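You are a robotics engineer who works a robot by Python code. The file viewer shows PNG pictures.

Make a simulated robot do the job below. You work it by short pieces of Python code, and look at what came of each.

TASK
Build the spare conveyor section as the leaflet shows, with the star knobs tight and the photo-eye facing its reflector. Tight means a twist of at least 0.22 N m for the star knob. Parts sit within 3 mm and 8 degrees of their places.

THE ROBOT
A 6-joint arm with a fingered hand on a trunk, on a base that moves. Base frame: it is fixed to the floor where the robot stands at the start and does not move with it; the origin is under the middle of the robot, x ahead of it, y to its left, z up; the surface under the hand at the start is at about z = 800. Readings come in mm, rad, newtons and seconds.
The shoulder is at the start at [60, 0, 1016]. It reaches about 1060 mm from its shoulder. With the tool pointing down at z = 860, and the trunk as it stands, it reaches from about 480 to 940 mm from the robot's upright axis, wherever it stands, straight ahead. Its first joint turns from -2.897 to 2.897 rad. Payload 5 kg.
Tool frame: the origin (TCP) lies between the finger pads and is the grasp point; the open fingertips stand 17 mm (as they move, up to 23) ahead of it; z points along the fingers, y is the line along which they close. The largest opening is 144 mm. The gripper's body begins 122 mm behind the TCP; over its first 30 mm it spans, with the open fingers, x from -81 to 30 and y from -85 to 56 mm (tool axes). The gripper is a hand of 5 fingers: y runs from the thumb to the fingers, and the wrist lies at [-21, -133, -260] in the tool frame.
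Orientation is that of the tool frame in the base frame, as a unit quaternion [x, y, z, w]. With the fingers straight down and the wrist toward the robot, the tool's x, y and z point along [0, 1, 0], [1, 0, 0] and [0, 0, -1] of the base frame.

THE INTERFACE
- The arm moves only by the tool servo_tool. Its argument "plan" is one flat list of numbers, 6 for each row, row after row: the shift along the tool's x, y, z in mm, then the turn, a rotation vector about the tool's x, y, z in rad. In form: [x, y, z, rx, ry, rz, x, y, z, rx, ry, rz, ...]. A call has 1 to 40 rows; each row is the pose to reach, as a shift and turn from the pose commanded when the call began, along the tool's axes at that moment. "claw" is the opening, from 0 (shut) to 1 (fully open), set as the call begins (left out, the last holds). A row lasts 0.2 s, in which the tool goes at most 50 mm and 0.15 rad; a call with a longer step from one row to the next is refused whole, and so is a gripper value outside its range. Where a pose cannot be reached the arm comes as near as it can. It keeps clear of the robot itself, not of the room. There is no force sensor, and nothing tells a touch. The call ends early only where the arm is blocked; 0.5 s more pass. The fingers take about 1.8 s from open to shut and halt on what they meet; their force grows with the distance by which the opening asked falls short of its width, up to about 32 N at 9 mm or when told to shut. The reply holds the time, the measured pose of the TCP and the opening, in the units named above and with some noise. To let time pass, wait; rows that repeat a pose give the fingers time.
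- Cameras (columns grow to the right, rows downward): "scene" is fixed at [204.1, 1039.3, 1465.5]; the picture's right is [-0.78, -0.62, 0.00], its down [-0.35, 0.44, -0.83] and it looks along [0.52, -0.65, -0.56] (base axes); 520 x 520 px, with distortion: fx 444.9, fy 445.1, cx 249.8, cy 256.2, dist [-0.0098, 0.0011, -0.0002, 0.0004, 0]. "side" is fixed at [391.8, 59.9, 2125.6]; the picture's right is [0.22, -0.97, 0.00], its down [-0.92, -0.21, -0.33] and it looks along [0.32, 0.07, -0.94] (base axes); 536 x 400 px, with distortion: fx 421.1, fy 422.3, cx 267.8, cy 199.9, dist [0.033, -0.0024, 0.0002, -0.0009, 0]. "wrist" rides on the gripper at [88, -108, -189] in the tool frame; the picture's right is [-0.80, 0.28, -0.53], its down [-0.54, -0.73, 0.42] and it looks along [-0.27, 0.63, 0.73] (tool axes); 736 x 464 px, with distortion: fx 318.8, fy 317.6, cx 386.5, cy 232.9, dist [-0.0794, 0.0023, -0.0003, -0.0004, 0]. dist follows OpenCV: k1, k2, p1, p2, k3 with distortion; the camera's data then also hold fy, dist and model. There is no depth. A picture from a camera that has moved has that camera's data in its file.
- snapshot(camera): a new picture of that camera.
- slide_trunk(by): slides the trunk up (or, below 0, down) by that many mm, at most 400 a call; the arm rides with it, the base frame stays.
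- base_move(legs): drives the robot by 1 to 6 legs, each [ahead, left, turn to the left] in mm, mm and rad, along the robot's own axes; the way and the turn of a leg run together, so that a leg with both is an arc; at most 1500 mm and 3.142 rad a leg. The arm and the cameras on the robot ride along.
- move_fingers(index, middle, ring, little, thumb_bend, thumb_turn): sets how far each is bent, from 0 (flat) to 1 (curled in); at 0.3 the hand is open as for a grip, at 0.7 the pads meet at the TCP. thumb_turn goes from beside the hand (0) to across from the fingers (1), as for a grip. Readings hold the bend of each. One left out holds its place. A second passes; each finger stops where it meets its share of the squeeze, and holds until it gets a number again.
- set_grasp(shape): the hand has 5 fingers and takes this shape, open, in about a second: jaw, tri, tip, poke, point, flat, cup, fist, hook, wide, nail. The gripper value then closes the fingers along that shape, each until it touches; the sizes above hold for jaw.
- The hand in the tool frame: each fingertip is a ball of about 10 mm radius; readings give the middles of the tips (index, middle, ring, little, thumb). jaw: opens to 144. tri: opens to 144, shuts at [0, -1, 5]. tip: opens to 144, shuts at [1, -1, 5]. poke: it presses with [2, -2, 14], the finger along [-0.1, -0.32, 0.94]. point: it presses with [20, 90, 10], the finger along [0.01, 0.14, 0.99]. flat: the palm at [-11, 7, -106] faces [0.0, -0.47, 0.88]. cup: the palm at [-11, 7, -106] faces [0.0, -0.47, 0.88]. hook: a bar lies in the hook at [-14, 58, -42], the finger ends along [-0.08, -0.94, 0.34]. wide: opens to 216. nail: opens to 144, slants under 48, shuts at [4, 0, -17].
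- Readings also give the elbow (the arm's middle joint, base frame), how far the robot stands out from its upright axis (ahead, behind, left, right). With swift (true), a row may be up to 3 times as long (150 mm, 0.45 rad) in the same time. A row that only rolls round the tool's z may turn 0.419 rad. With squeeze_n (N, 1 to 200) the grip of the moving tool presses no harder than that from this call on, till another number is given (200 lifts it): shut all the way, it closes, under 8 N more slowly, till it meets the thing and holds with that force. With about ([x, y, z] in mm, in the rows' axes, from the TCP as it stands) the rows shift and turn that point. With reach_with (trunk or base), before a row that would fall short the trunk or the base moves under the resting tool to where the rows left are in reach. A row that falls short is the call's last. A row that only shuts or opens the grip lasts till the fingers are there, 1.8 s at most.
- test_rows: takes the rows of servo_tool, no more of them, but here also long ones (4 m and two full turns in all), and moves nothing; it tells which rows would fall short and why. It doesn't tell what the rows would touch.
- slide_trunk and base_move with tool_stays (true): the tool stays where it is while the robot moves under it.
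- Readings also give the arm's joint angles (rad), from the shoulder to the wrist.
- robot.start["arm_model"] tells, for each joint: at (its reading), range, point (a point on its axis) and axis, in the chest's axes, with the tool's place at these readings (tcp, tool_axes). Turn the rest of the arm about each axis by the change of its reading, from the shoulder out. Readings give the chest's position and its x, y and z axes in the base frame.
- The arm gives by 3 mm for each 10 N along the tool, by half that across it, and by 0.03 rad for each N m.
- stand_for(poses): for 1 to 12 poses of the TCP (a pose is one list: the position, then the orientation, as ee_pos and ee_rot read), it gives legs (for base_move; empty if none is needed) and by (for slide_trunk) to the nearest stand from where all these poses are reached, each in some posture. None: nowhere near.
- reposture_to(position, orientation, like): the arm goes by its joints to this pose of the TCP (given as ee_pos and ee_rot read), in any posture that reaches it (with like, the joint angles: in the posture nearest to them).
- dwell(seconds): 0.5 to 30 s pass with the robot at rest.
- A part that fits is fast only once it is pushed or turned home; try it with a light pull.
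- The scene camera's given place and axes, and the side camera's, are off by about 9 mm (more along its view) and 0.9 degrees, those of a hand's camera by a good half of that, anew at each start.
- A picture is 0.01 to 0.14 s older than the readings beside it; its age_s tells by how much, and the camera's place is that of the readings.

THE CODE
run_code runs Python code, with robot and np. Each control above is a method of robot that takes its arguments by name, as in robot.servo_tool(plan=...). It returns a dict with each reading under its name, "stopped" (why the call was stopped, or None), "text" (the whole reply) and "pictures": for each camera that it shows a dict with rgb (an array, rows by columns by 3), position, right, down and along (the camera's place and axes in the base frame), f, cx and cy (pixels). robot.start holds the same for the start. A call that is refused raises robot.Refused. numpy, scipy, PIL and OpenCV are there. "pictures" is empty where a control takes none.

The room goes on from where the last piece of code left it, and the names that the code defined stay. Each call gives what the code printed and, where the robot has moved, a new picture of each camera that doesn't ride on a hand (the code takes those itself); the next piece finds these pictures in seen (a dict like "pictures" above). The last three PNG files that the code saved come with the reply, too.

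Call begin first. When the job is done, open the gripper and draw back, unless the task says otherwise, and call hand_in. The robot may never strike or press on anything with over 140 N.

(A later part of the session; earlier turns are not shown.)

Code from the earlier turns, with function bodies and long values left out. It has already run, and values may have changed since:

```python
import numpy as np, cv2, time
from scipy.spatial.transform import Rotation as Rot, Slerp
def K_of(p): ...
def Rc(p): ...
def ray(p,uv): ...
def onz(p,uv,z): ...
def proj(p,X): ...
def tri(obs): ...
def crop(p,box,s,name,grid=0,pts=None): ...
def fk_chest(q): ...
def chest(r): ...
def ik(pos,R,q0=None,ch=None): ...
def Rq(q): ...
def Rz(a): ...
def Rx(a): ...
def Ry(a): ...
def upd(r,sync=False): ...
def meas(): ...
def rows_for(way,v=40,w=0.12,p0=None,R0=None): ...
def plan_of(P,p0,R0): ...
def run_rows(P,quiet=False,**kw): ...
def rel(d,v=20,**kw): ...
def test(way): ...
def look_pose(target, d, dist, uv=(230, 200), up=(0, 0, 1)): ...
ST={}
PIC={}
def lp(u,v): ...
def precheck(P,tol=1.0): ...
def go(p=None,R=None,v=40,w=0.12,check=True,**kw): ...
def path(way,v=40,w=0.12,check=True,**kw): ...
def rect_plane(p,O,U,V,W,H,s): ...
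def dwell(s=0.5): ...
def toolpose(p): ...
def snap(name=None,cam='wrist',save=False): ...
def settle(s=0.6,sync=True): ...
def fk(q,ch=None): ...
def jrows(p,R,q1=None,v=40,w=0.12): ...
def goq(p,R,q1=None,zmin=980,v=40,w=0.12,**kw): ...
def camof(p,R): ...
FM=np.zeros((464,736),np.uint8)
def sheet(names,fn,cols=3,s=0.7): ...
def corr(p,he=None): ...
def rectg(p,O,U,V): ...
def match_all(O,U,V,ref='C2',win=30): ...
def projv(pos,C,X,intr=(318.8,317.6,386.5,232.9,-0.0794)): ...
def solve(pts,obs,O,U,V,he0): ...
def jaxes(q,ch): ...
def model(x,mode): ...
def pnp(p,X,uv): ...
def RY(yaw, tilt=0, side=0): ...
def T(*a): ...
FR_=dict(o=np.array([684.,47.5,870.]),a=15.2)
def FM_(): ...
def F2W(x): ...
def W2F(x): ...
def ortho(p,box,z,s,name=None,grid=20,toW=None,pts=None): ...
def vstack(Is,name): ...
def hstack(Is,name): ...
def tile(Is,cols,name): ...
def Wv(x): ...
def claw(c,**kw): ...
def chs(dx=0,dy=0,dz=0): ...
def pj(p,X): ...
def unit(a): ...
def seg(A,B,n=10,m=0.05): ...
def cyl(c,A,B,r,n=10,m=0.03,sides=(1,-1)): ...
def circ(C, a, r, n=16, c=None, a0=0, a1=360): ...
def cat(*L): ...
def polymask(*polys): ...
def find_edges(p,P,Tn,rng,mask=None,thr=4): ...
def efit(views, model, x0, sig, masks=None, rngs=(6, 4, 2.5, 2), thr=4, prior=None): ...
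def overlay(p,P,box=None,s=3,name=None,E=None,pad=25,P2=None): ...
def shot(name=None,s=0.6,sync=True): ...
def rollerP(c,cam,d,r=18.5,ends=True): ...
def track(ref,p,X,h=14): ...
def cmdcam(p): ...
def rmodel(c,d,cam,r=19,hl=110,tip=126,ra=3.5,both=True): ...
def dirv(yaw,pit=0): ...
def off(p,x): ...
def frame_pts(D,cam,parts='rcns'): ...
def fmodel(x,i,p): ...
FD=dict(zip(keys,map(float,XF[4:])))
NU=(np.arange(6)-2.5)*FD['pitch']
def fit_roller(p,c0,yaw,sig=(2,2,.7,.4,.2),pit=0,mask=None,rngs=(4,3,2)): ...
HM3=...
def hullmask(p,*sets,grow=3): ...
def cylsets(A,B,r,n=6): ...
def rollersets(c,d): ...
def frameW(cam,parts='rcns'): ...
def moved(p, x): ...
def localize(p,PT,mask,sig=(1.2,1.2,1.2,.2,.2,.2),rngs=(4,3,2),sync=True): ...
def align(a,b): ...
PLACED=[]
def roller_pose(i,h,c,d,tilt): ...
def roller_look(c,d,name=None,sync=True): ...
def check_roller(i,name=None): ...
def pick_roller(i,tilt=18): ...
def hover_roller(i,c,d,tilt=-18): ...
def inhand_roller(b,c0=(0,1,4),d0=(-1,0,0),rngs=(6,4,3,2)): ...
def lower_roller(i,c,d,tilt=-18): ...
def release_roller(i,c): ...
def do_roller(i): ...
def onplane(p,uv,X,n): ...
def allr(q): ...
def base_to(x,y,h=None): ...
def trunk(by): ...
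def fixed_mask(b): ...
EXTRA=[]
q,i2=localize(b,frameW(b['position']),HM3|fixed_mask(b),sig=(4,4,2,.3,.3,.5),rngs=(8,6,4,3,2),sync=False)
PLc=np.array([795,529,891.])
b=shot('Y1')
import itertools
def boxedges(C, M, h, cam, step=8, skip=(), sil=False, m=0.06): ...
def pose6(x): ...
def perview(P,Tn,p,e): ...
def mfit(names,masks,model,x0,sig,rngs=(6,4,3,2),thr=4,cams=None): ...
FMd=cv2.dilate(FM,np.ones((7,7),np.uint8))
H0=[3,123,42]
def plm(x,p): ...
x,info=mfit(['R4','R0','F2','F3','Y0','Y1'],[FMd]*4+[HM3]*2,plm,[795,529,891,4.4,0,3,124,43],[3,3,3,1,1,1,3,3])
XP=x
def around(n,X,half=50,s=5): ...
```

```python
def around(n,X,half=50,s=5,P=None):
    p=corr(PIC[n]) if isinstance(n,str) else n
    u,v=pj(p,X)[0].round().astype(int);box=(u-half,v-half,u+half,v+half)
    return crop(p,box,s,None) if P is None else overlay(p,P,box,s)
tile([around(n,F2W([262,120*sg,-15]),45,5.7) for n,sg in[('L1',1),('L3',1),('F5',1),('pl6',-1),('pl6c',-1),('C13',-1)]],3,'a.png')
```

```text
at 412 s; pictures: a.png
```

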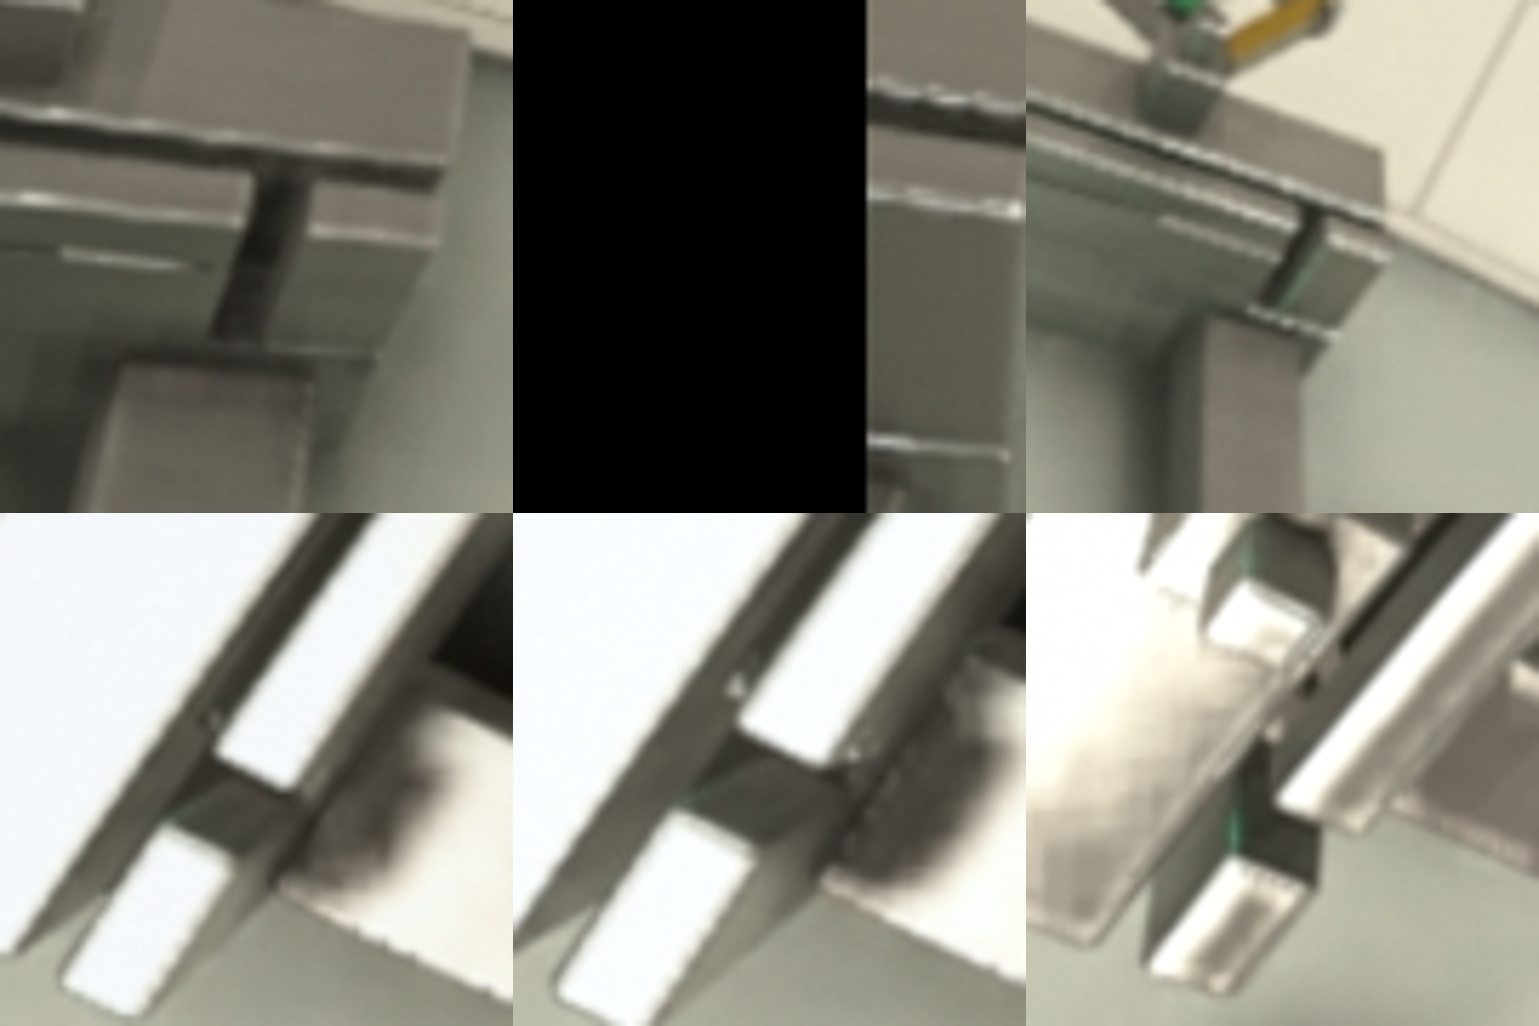

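```python
PH=np.array([3,122.66,42.3])
def fit_obj(b,model,C,M,sig,mask,rngs=(5,3,2),thr=4):
    # model(C,M,cam)->(P,T); perturbation in the object's own axes (mm, deg)
    def pose(x): return C+M@x[:3],M@Rot.from_rotvec(np.radians(x[3:6])).as_matrix()
    x,info=efit([b],lambda x,i,p:model(*pose(x),p['position']),np.zeros(6),sig,[mask],rngs=rngs,thr=thr)
    C2,M2=pose(x);info['P']=model(C2,M2,b['position'])[0];info['x']=x
    return C2,M2,info
def plate(C,M,cam):
    global H0;H0=PH;return boxedges(C,M,PH,cam)
def rep(info): return '%s n%d med%.2f sd%s'%(info['x'].round(2),info['n'],info['med'],info['sd'])
Cp,Mp=pose6(np.r_[XP[:5],0]);Cp=Cp-Mp[:,2]*42.3
claw(0.2);b=shot();C,M,info=fit_obj(b,plate,Cp,Mp,[2,2,1,.2,.3,.3],HM3);print(rep(info))
R=RY(4.5);g=C+[0,0,42.3-25+4.5]
go(g+[0,0,30],R,v=15);go(g,R,v=10);b=shot(sync=False);C,M,info=fit_obj(b,plate,Cp,Mp,[2,2,1,.2,.3,.3],HM3);print(rep(info),(C-b['tp'])@b['tR'])
claw(0.0);r=dwell();print(r['width'],r['fingertips'])
rel([0,0,35],v=8);rel([0,0,40],v=20);b2=shot('Yh')
cT=(C-b['tp'])@b['tR'];MT=b['tR'].T@M
HM0=polymask([(358,285),(365,245),(395,205),(475,135),(560,140),(736,220),(736,464),(640,464),(560,330),(445,362),(415,362),(395,345),(362,330),(355,305)])
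C,M,info=fit_obj(b2,plate,b2['tp']+b2['tR']@cT,b2['tR']@MT,[2,1.5,1.5,2,5,2],HM0,rngs=(10,6,4,2));print(rep(info))
overlay(b2,info['P'],(150,130,600,460),3,'a.png')
```

```text
[-1.19 -0.2  -0.06 -0.01 -0.01 -0.  ] n65 med0.10 sd[0.4  0.19 0.93 0.17 0.15 0.13]
at [792.8 530.  903.8] err [-0.6  1.3  3. ] [-0.  -0.   0.1] w 27.9 q [-0.67  0.64  0.    1.29 -0.75  0.84  0.68] t 415.4
at [793.7 530.9 872.6] err [0.3 2.2 1.8] [ 0.1  0.1 -0. ] w 27.9 q [-0.67  0.67  0.    1.32 -0.77  0.78  0.75] t 416.5
[-0.61  0.8   1.33 -0.06 -0.06 -0.05] n51 med0.14 sd[0.21 0.15 0.46 0.16 0.15 0.12] [-0.074  0.723 23.428]
0.7 [[11.4, 9.3, 6.2], [-10.8, 8.1, 5.1], [-34.7, -9.7, -87.4], [-50.8, -10.1, -96.8], [0.3, -11.7, 4.5]]
at [790.7 530.3 909. ] err [-2.7  1.6  3.2] [-0.1 -0.1 -0. ] w 0.0 q [-0.67  0.63  0.    1.29 -0.74  0.84  0.68] t 420.6
at [793.1 529.3 949.4] err [-0.3  0.6  3.6] [-0.  0. -0.] w 0.5 q [-0.66  0.61  0.    1.24 -0.73  0.93  0.59] t 421.4
[-2.85  0.19 -0.03 -0.66  2.39  1.82] n72 med0.16 sd[0.25 0.15 0.49 0.26 0.15 0.15]
at 422 s; pictures: scene, side, a.png
```

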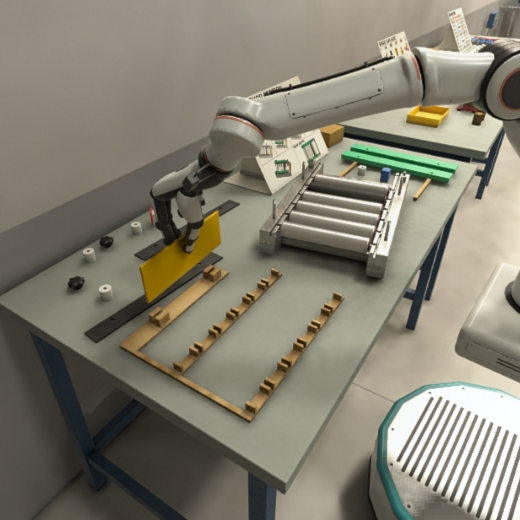

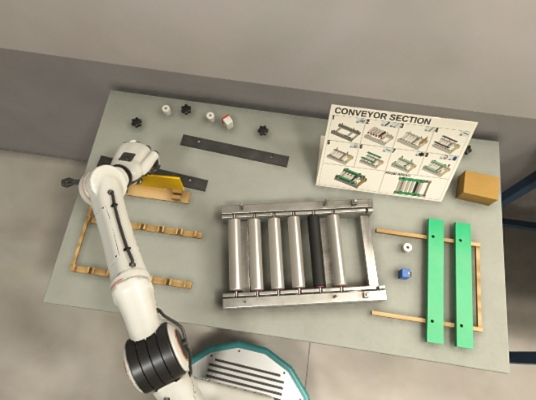

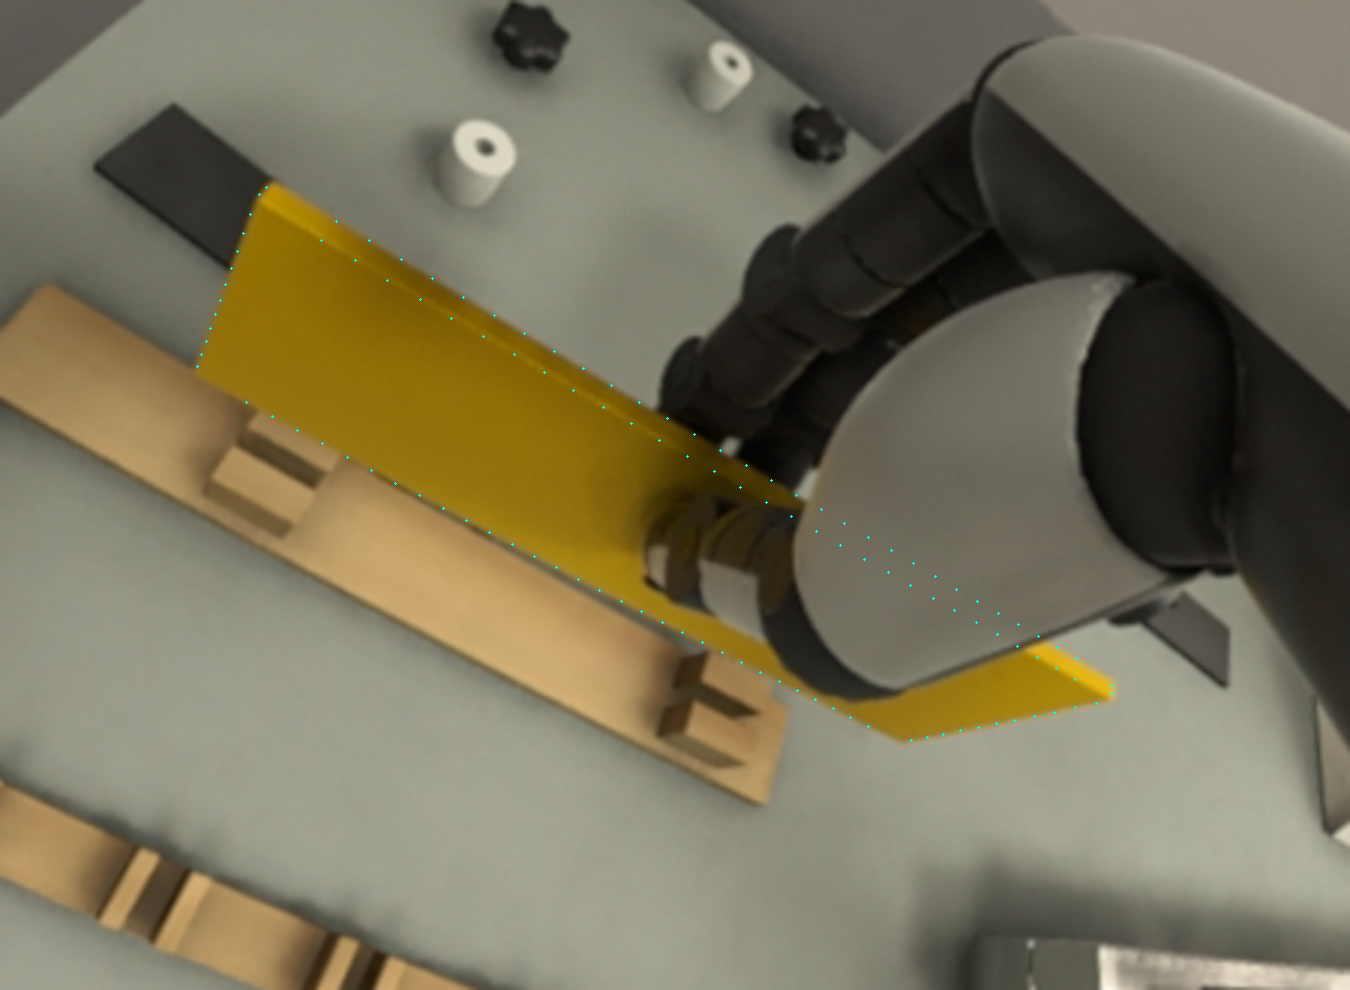

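```python
def boxsets(C,M,h,n=6):
    a=int(np.argmax(h));S=[]
    for k in range(n):
        L=[]
        for sg in itertools.product((0,1),repeat=3):
            v=np.array([(-1)**s*h[i] for i,s in enumerate(sg)],float);v[a]=-h[a]+2*h[a]*(k+sg[a])/n;L.append(C+M@v)
        S.append(np.array(L))
    return S
HELD={}
def hold(b,C,M): HELD['c']=(C-b['tp'])@b['tR'];HELD['M']=b['tR'].T@M
def held(b): return b['tp']+b['tR']@HELD['c'],b['tR']@HELD['M']
def tool_for(C,M):
    R=M@HELD['M'].T;return np.array(C)-R@HELD['c'],R
hold(b2,C,M)
def plate_look(sync=True,name=None):
    b=shot(name,sync=False);C,M,i1=fit_obj(b,plate,*held(b),[1,1,1,1,1,1],HM0,rngs=(4,3,2));hold(b,C,M)
    q,i2=localize(b,frameW(b['position']),HM0|fixed_mask(b)|hullmask(b,*boxsets(C,M,PH)),sync=sync)
    C,M=held(q);print('hand',i1['x'].round(2),i1['med'],'loc',i2['x'].round(2),i2['n'],i2['med'],'\n  bottom ends',[W2F(C+M@[0,s*122.7,-42.3]).round(1) for s in(-1,1)],'top',W2F(C+M[:,2]*42.3).round(1),'lag',(q['tp']-ST['p']).round(1))
    return q,np.vstack([plate(C,M,q['position'])[0],frameW(q['position'])[0]])
def plate_at(h,du=0,dv=0): return tool_for(F2W([FD['us']+du,dv,h+42.3]),FM_())
go(ST['p']*[1,1,0]+[0,0,1020])
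p,R=plate_at(85);mid=np.array([720,200,1025.])
path([(mid,RY(-30)),(p,R)],v=35,w=.08)
go(*plate_at(25),v=15);q,P=plate_look()
go(*plate_at(6),v=8);q,P=plate_look(name='Yp')
overlay(q,P,(100,100,620,464),2.8,'a.png')
```

```text
at [ 792.2  529.4 1019.2] err [-1.3  1.8 -0.8] [-0.  -0.1 -0.1] w 0.0 q [-0.67  0.58  0.    1.1  -0.72  1.1   0.45] t 422.8
at [ 756.7 -204.3 1017.2] err [-0.2 -0.2 -3.1] [ 0.4 -0.   0. ] w 0.0 q [ 0.31  0.35  0.    1.45 -0.98  1.21  0.93] t 427.6
at [ 755.5 -201.   956.1] err [-1.4  3.1 -4.2] [ 0.1 -0.1  0.3] w 0.0 q [ 0.3   0.39  0.    1.56 -1.01  1.08  1.09] t 429.5
hand [-0.04  0.33 -0.02  0.7   0.19  0.42] 0.48 loc [-1.52 -1.34  0.07 -0.06  0.06  0.11] 74 0.34 
  bottom ends [array([ 260.3, -123.8,   19.2]), array([257.4, 121.6,  21.9])] top [259.3  -2.  105.2] lag [0. 0. 0.]
at [ 756.7 -202.2  941.5] err [-0.1  1.8  0.1] [ 0.   0.1 -0.5] w 0.0 q [ 0.3   0.42  0.    1.56 -1.03  1.09  1.12] t 430.9
hand [-0.69 -0.2  -0.26  0.38  1.03  0.52] 0.22 loc [-0.46 -1.48  0.86 -0.04  0.24 -0.05] 65 0.23 
  bottom ends [array([ 259.6, -124.5,    4.7]), array([259.5, 120.9,   5. ])] top [261.3  -1.9  89.4] lag [0. 0. 0.]
at 432 s; pictures: scene, side, a.png
```

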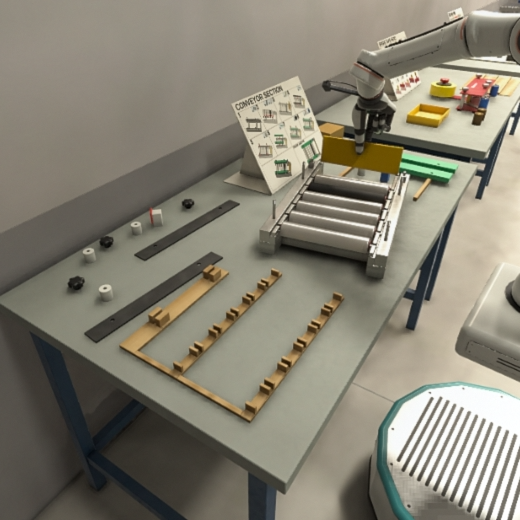

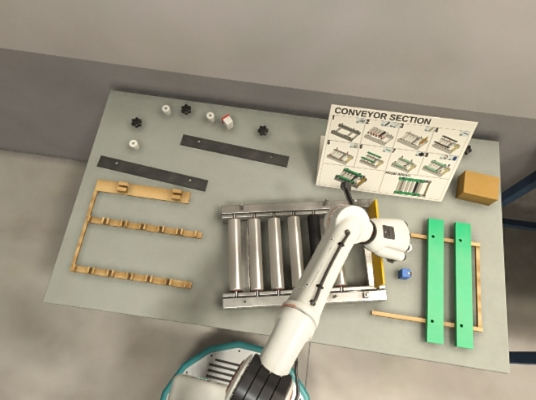

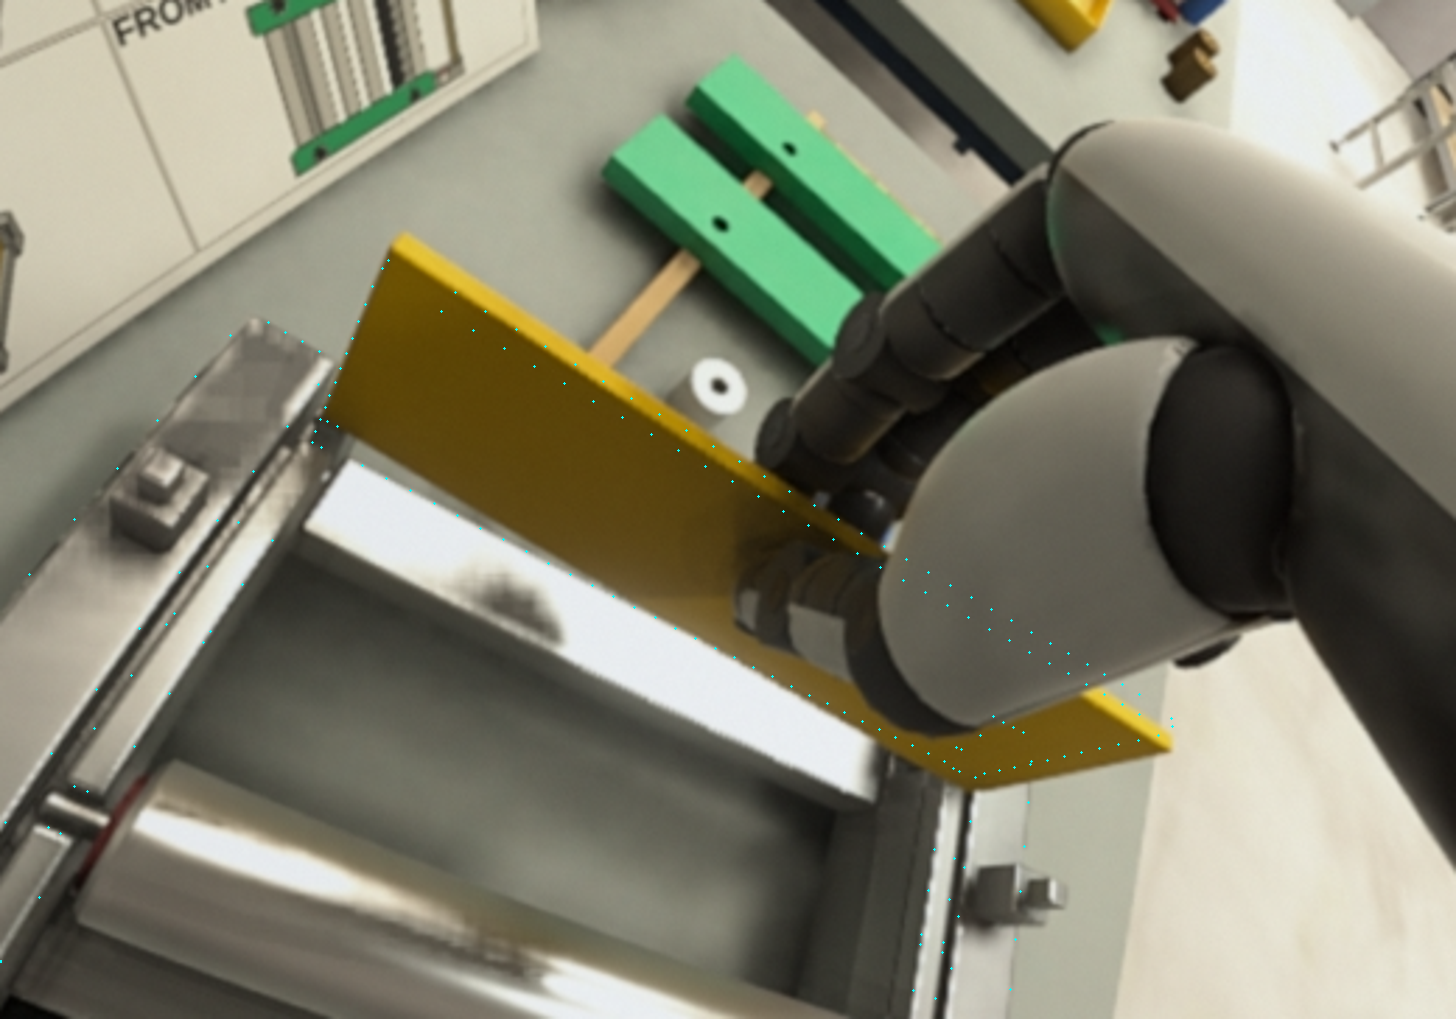

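```python
b=corr(PIC['Yp'])
def yellow(b):
    q=dict(b);q.pop('f32',None);im=b['rgb'].astype('f4');y=(im[...,0]-im[...,2])/(im.sum(2)+30)
    q['rgb']=np.repeat(np.clip(y*500,0,255)[...,None],3,2).astype(np.uint8);return q
def plate_s(C,M,cam):
    global H0;H0=PH;return boxedges(C,M,PH,cam,sil=True,step=6)
C,M,i1=fit_obj(yellow(b),plate_s,*held(b),[3,3,3,4,4,4],HM0,rngs=(14,10,6,4),thr=10);print(rep(i1))
C,M,i1=fit_obj(b,plate_s,C,M,[2,2,2,2,2,2],HM0,rngs=(3,2));print(rep(i1));hold(b,C,M);print(HELD)
C,M=held(q);print([W2F(C+M@[0,s*122.7,-42.3]).round(1) for s in(-1,1)],W2F(C+M[:,2]*42.3))
overlay(b,i1['P'],(180,160,560,410),4,'a.png')
```

```text
[ 0.43  1.12 -0.1   0.01 -0.55 -3.07] n74 med0.20 sd[0.27 0.16 0.44 0.24 0.17 0.15]
[-0.52  0.4   0.43 -0.16  0.48 -0.14] n73 med0.17 sd[0.24 0.15 0.4  0.23 0.16 0.14]
{'c': array([ 1.76 , -2.987, 23.398]), 'M': array([[-0.011,  1.   , -0.005],
       [ 0.999,  0.011,  0.052],
       [ 0.052, -0.004, -0.999]])}
[array([ 252.7, -122.8,    5.4]), array([266.4, 122.2,   4.9])] [261.148  -0.215  89.749]
at 432 s; pictures: a.png
```

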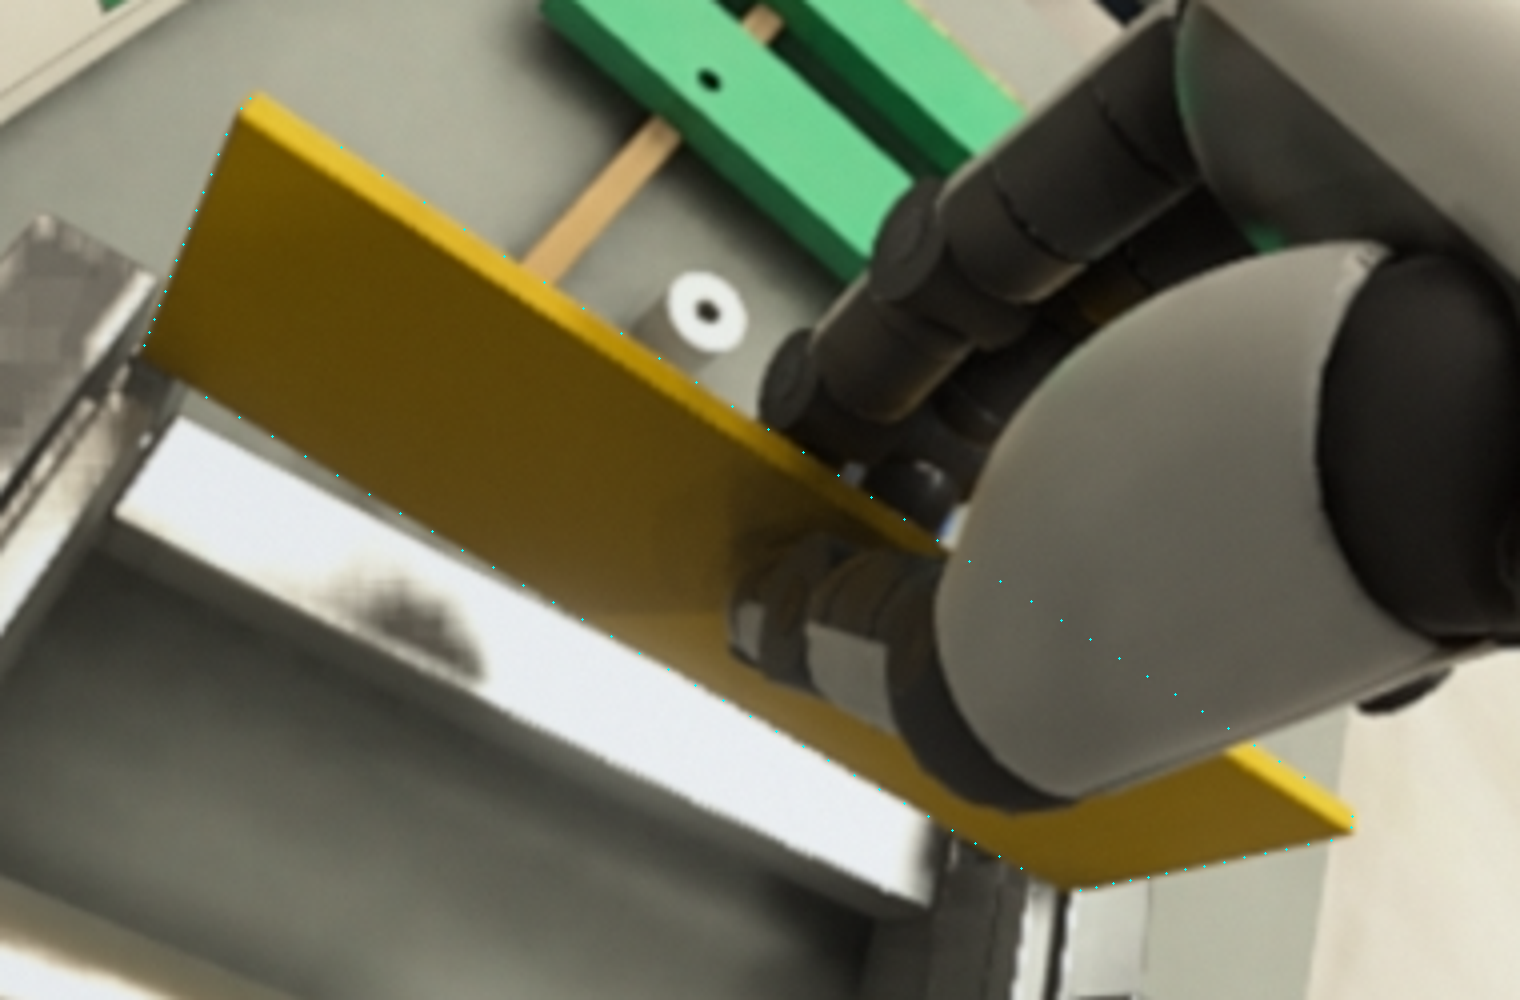

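```python
def plate_look(sync=True,name=None):
    b=shot(name,sync=False);c0,M0=HELD['c'].copy(),HELD['M'].copy()
    C,M,i1=fit_obj(yellow(b),plate_s,*held(b),[2,2,2,3,3,3],HM0,rngs=(12,6,3),thr=10)
    C,M,i1=fit_obj(b,plate_s,C,M,[1,1,1,1,1,1],HM0,rngs=(3,2));hold(b,C,M)
    q,i2=localize(b,frameW(b['position']),HM0|fixed_mask(b)|hullmask(b,*boxsets(C,M,PH)),sync=sync)
    C,M=held(q);print('slip',(HELD['c']-c0).round(1),np.degrees(Rot.from_matrix(M0.T@HELD['M']).as_rotvec()).round(1),i1['med'],'loc',i2['x'].round(2),i2['n'],i2['med'],'\n  bottom ends',*[W2F(C+M@[0,s*122.7,-42.3]).round(1) for s in(-1,1)],'top',W2F(C+M[:,2]*42.3).round(1),'lag',(q['tp']-ST['p']).round(1))
    return q,np.vstack([plate_s(C,M,q['position'])[0],frameW(q['position'])[0]])
for h in(6,4,2.5):
    go(*plate_at(h),v=3,w=.01,quiet=True);q,P=plate_look()
hstack([around(q,F2W([262,s*122,0]),40,9,P) for s in(1,-1)],'a.png')
```

```text
slip [-0.1 -0.   0.1] [ 0.1 -0.1  0.3] 0.1 loc [-0.69 -1.27  0.63 -0.08  0.14  0.07] 69 0.24 
  bottom ends [ 264.  -122.9    5.8] [262.  122.5   6.4] top [263.   -0.4  90.7] lag [0. 0. 0.]
slip [-0. -0.  0.] [ 0. -0.  0.] 0.11 loc [-0.93 -1.1  -0.33 -0.07  0.15  0.02] 68 0.25 
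  bottom ends [ 262.2 -122.3    4.1] [262.6 123.1   4.7] top [262.2   0.2  89. ] lag [0. 0. 0.]
slip [-0.2 -0.5  0.1] [0.2 1.  0.3] 0.16 loc [-0.73 -1.07  0.08 -0.03  0.05  0.06] 63 0.22 
  bottom ends [ 260.  -122.3    1.7] [259.5 123.1   2.9] top [261.   -0.   86.9] lag [0. 0. 0.]
at 436 s; pictures: scene, side, a.png
```

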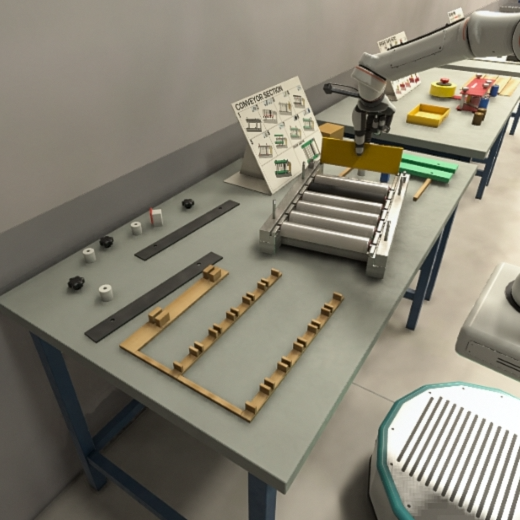

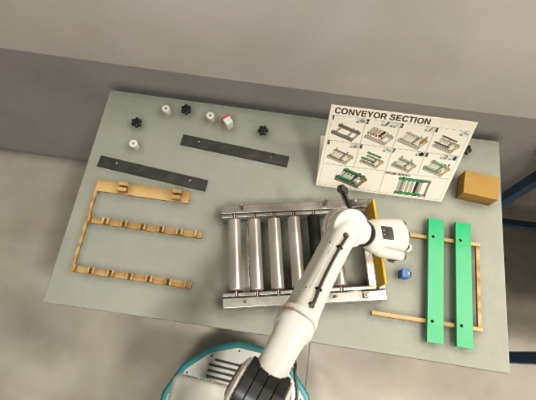

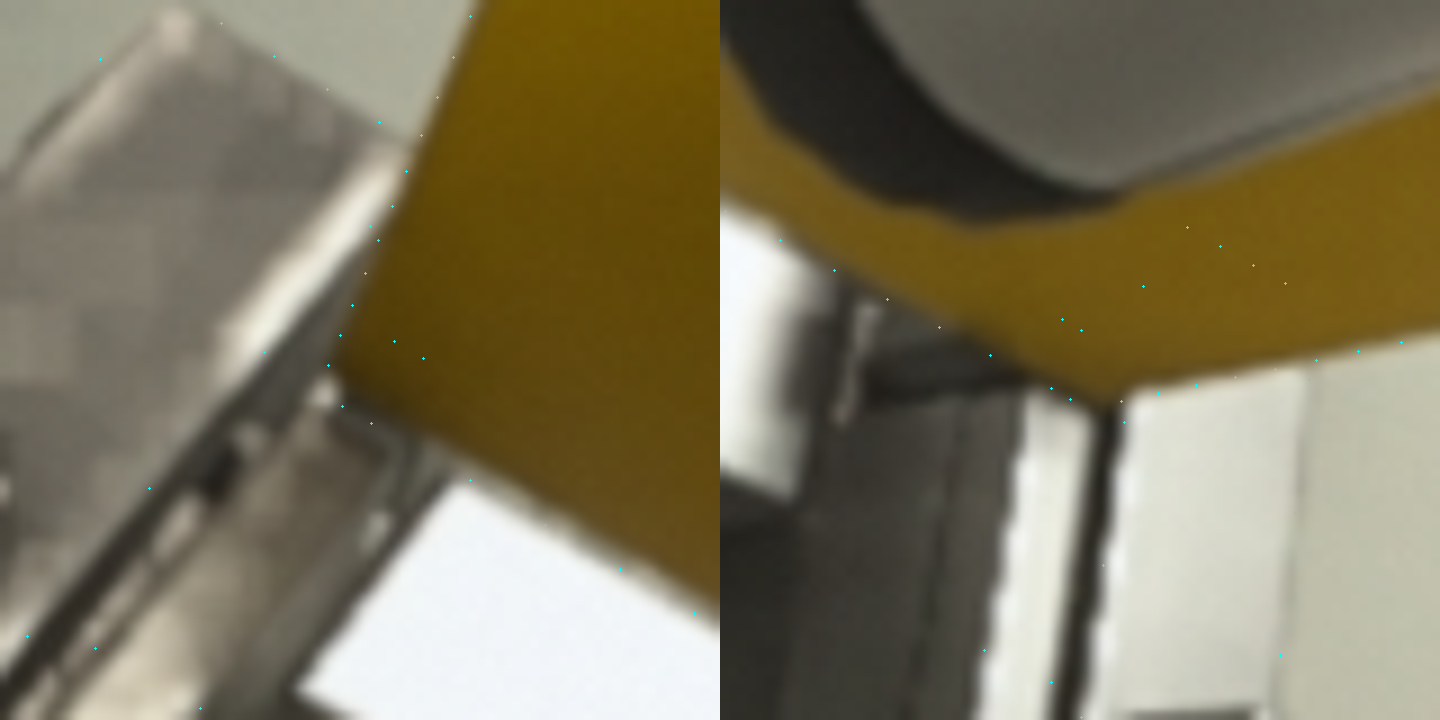

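```python
go(*plate_at(2.5),v=3,w=.01,quiet=True);q,P=plate_look()
go(*plate_at(2.0),v=3,w=.01,quiet=True);q,P=plate_look()
go(*plate_at(-2.5),v=1.5,w=.01,quiet=True);q,P=plate_look(sync=False)
hstack([around(q,F2W([262,s*122,0]),40,9,P) for s in(1,-1)],'b.png')
```

```text
slip [ 0.2  0.5 -0.1] [-0.2 -1.  -0.2] 0.09 loc [-1.23 -1.49 -1.27 -0.05  0.06 -0.04] 66 0.22 
  bottom ends [ 262.2 -122.8    3.9] [262.7 122.6   2.7] top [261.4   0.3  87.9] lag [0. 0. 0.]
slip [-0.9  0.2  0.7] [0.7 0.4 2.8] 0.16 loc [-1.42  0.06 -0.22 -0.06  0.14  0.12] 66 0.24 
  bottom ends [ 267.6 -123.2   -0.2] [255.5 121.9   2.6] top [262.1  -1.5  85.8] lag [0. 0. 0.]
slip [-1.6  0.1  0.2] [-0.8  0.4  1.6] 0.15 loc [-0.47 -1.04 -0.57 -0.06  0.13  0.06] 69 0.23 
  bottom ends [ 266.3 -125.    -0.6] [257.5 120.2  -2.5] top [262.6  -1.7  83.1] lag [-0.3 -0.7  1.1]
at 441 s; pictures: scene, side, b.png
```

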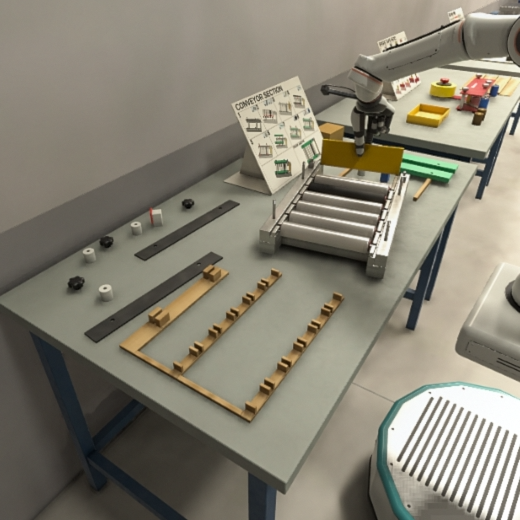

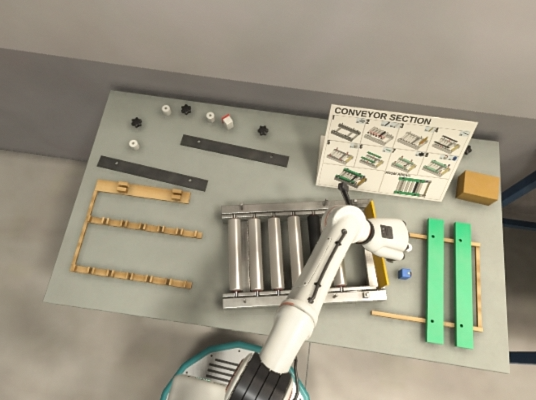

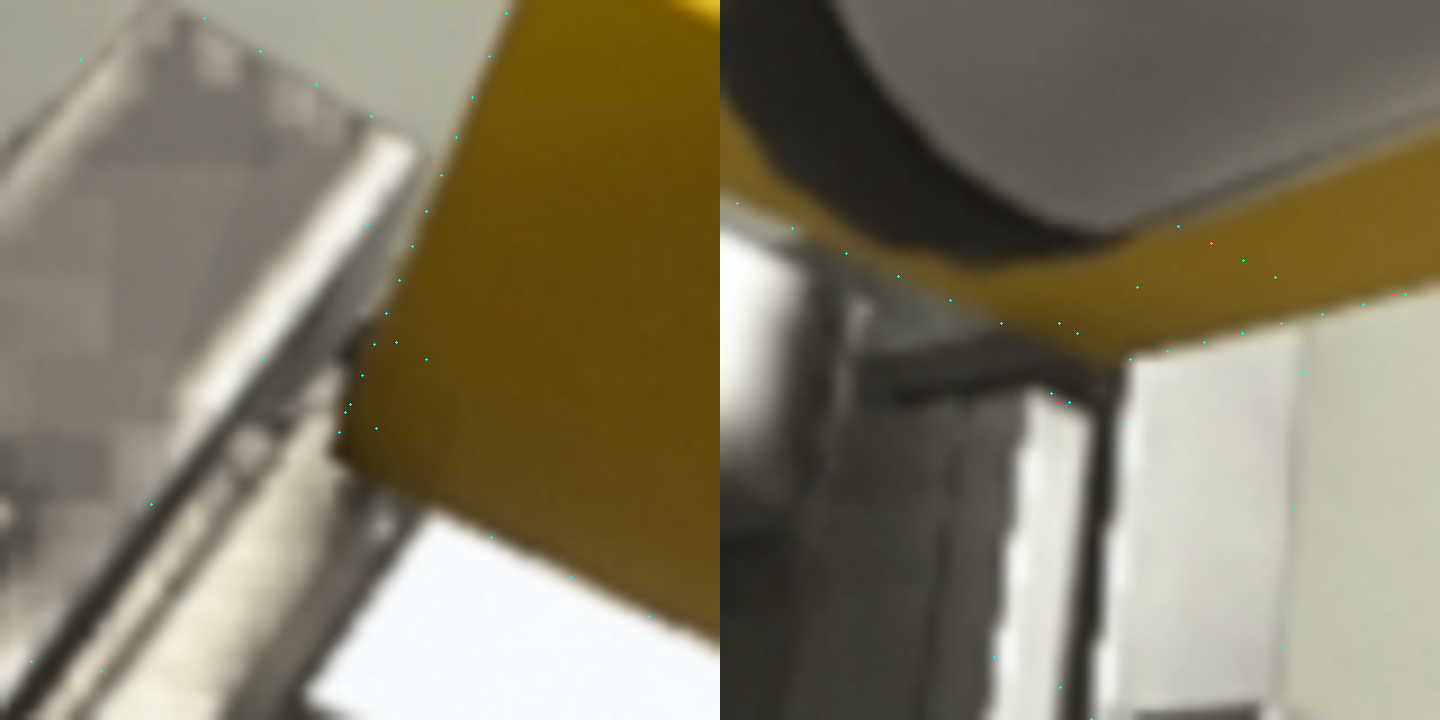

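```python
def plate_ends(q):
    C,M=held(q);return [W2F(C+M@[0,s*122.7,-42.3]) for s in(-1,1)]
def plate_to(hn,hf,dun=0,duf=0):
    A=F2W([FD['us']+dun,-122.7,hn]);B=F2W([FD['us']+duf,122.7,hf]);y=unit(B-A);x=unit(np.cross(y,[0,0,1]));z=np.cross(x,y)
    return tool_for((A+B)/2+z*42.3,np.c_[x,y,z])
rel([0,0,6],v=2,quiet=True);q,P=plate_look()
for it in range(6):
    go(*plate_to(11,2.5),v=2,w=.008,quiet=True);q,P=plate_look();en,ef=plate_ends(q)
    if abs(ef[0]-FD['us'])<.6 and ef[2]>.8:break
go(*plate_to(4,-4.5),v=2,w=.008,quiet=True);q,P=plate_look(sync=False)
hstack([around(q,F2W([262,s*122,0]),40,9,P) for s in(1,-1)],'a.png')
```

```text
slip [ 0.1 -0.2 -0.1] [ 0.1  0.4 -0.1] 0.12 loc [-0.16  0.09  1.69  0.02  0.22  0.08] 65 0.34 
  bottom ends [ 265.3 -123.2    5.9] [256.8 122.1   4.1] top [262.3   0.1  89.6] lag [0. 0. 0.]
slip [ 0.9 -0.9 -0. ] [ 0.6 -0.2  1.7] 0.17 loc [0.11 0.98 1.13 0.04 0.12 0.04] 57 0.2 
  bottom ends [ 263.8 -121.4    8.9] [257.8 123.8   3.1] top [260.5   3.2  90.6] lag [0. 0. 0.]
slip [ 0.4  0.2 -0.1] [ 0.3 -0.  -0.1] 0.1 loc [-0.63 -0.39  1.01 -0.05  0.13  0.02] 69 0.17 
  bottom ends [ 263.2 -123.4    9. ] [263.7 121.9   2.1] top [263.1   1.6  90.1] lag [0. 0. 0.]
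slip [-1.1 -1.2  2.6] [-0.8 -3.2 -6.2] 0.16 loc [-0.5   0.4   1.13  0.01  0.15  0.  ] 63 0.2 
  bottom ends [ 247.7 -122.2   11.9] [274.8 121.3  -1. ] top [256.7   4.5  89.8] lag [0. 0. 0.]
slip [ 1.2  1.  -2.3] [-0.4  2.6  2.7] 0.17 loc [-0.64 -0.98 -0.72 -0.09  0.13  0.08] 67 0.24 
  bottom ends [ 267.8 -122.8   12.2] [256.3 122.2   3.3] top [265.5   3.   92.2] lag [0. 0. 0.]
slip [-0.3 -0.3 -0.5] [0.1 0.2 0.4] 0.14 loc [-0.59  0.05  0.44  0.    0.11  0.1 ] 68 0.23 
  bottom ends [ 262.9 -123.2   11.2] [260.  122.    1.5] top [261.9   2.8  90.9] lag [0. 0. 0.]
slip [-0.2  0.4  0.2] [ 0.2 -0.  -0.6] 0.12 loc [0.46 0.37 1.14 0.   0.23 0.03] 59 0.23 
  bottom ends [ 259.9 -121.1   12.4] [263.1 124.2   4.9] top [261.5   4.1  93.2] lag [0. 0. 0.]
slip [-0.6  0.3  0.2] [-0.3 -0.8  0.2] 0.2 loc [ 0.21 -0.78  1.14 -0.01  0.16 -0.01] 54 0.28 
  bottom ends [ 262.5 -122.7    3.8] [261.8 122.6  -4.8] top [261.1   2.9  84. ] lag [ 0.4  0.4 -0.1]
at 458 s; pictures: scene, side, a.png
```

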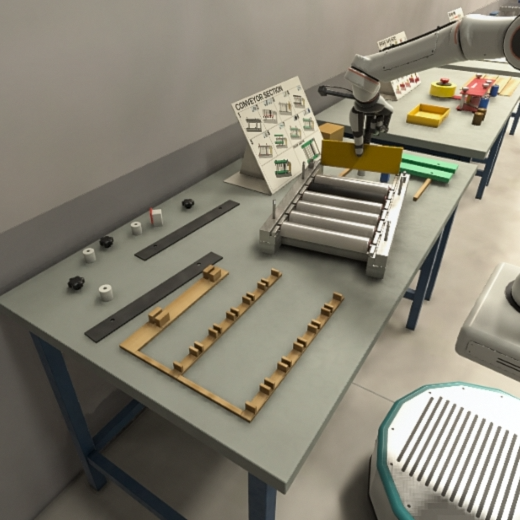

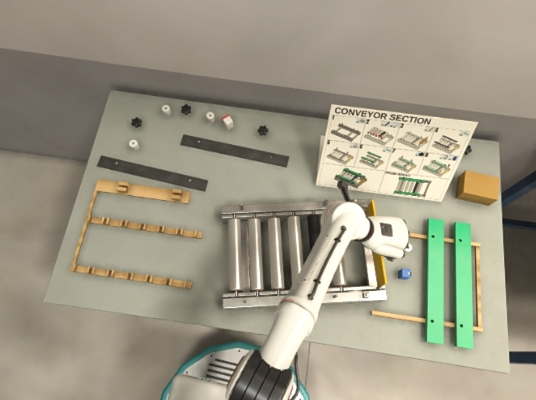

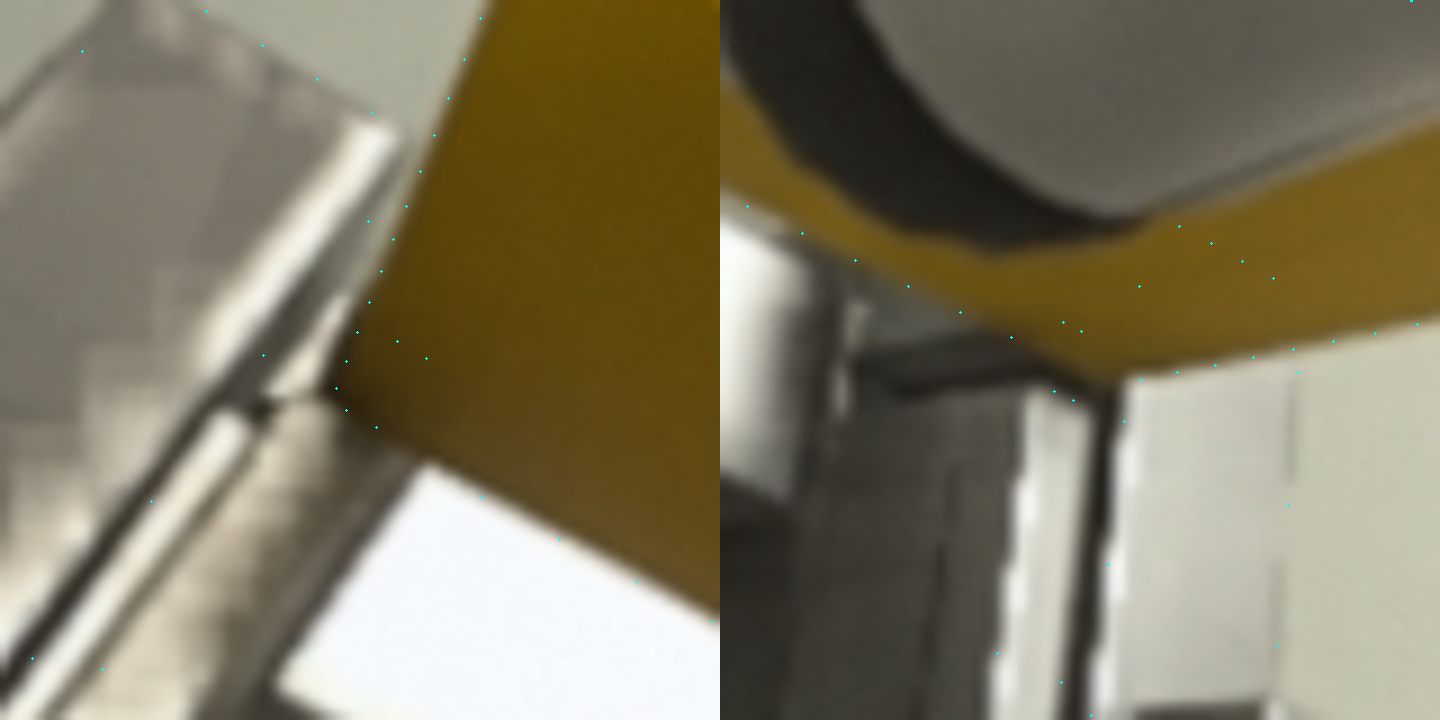

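```python
ST['p']=q['tp'].copy();ST['R']=q['tR'].copy()
go(*plate_to(-4,-7),v=2,w=.008,quiet=True);q,P=plate_look(sync=False);en,ef=plate_ends(q)
if en[2]<-2:
    for h in(-16,-27,-32,-35):
        go(*plate_to(h,h),v=3,w=.008,quiet=True);q,P=plate_look(sync=False)
        if (q['tp']-ST['p'])[2]>1.8:break
overlay(q,P,(100,100,620,464),2.8,'b.png')
```

```text
slip [-1.3  0.4  0. ] [-0.8 -0.1 -0.2] 0.14 loc [-1.28 -0.91  0.07  0.02  0.12  0.  ] 68 0.24 
  bottom ends [ 262.7 -126.6   -3.1] [262.9 118.7  -9.4] top [262.5  -1.7  78.3] lag [-1.8 -1.1 -0.7]
slip [-0.2  0.1  0. ] [-0.6 -0.3 -0.3] 0.15 loc [-1.35 -0.4  -0.16  0.02  0.13  0.07] 61 0.19 
  bottom ends [ 261.9 -125.1  -15.9] [263.1 120.2 -18.6] top [262.2  -1.5  67.4] lag [-1.5 -1.  -1.2]
slip [-0.7  0.1  0.2] [-0.9 -0.1 -0.1] 0.15 loc [-1.58 -1.48  0.47  0.04  0.15 -0.02] 60 0.23 
  bottom ends [ 262.1 -125.8  -26.2] [263.1 119.5 -30.6] top [262.5  -1.6  56.1] lag [-1.3 -1.2 -1.3]
slip [ 0.9 -0.4  0.1] [ 0.4  1.3 -0.5] 0.12 loc [-1.   -0.26  0.17  0.04  0.14 -0.04] 44 0.19 
  bottom ends [ 260.6 -122.4  -33.2] [262.5 123.  -31.2] top [263.4  -0.4  52.4] lag [-0.6 -1.4 -0.1]
slip [0.7 0.  0.1] [-0.4 -0.6 -0.2] 0.12 loc [-1.35 -1.24  0.51 -0.01  0.11  0.07] 60 0.18 
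  bottom ends [ 262.3 -124.6  -34.2] [263.  120.8 -36.5] top [262.   -1.1  49.2] lag [-1.8 -1.2 -0.3]
at 466 s; pictures: scene, side, b.png
```

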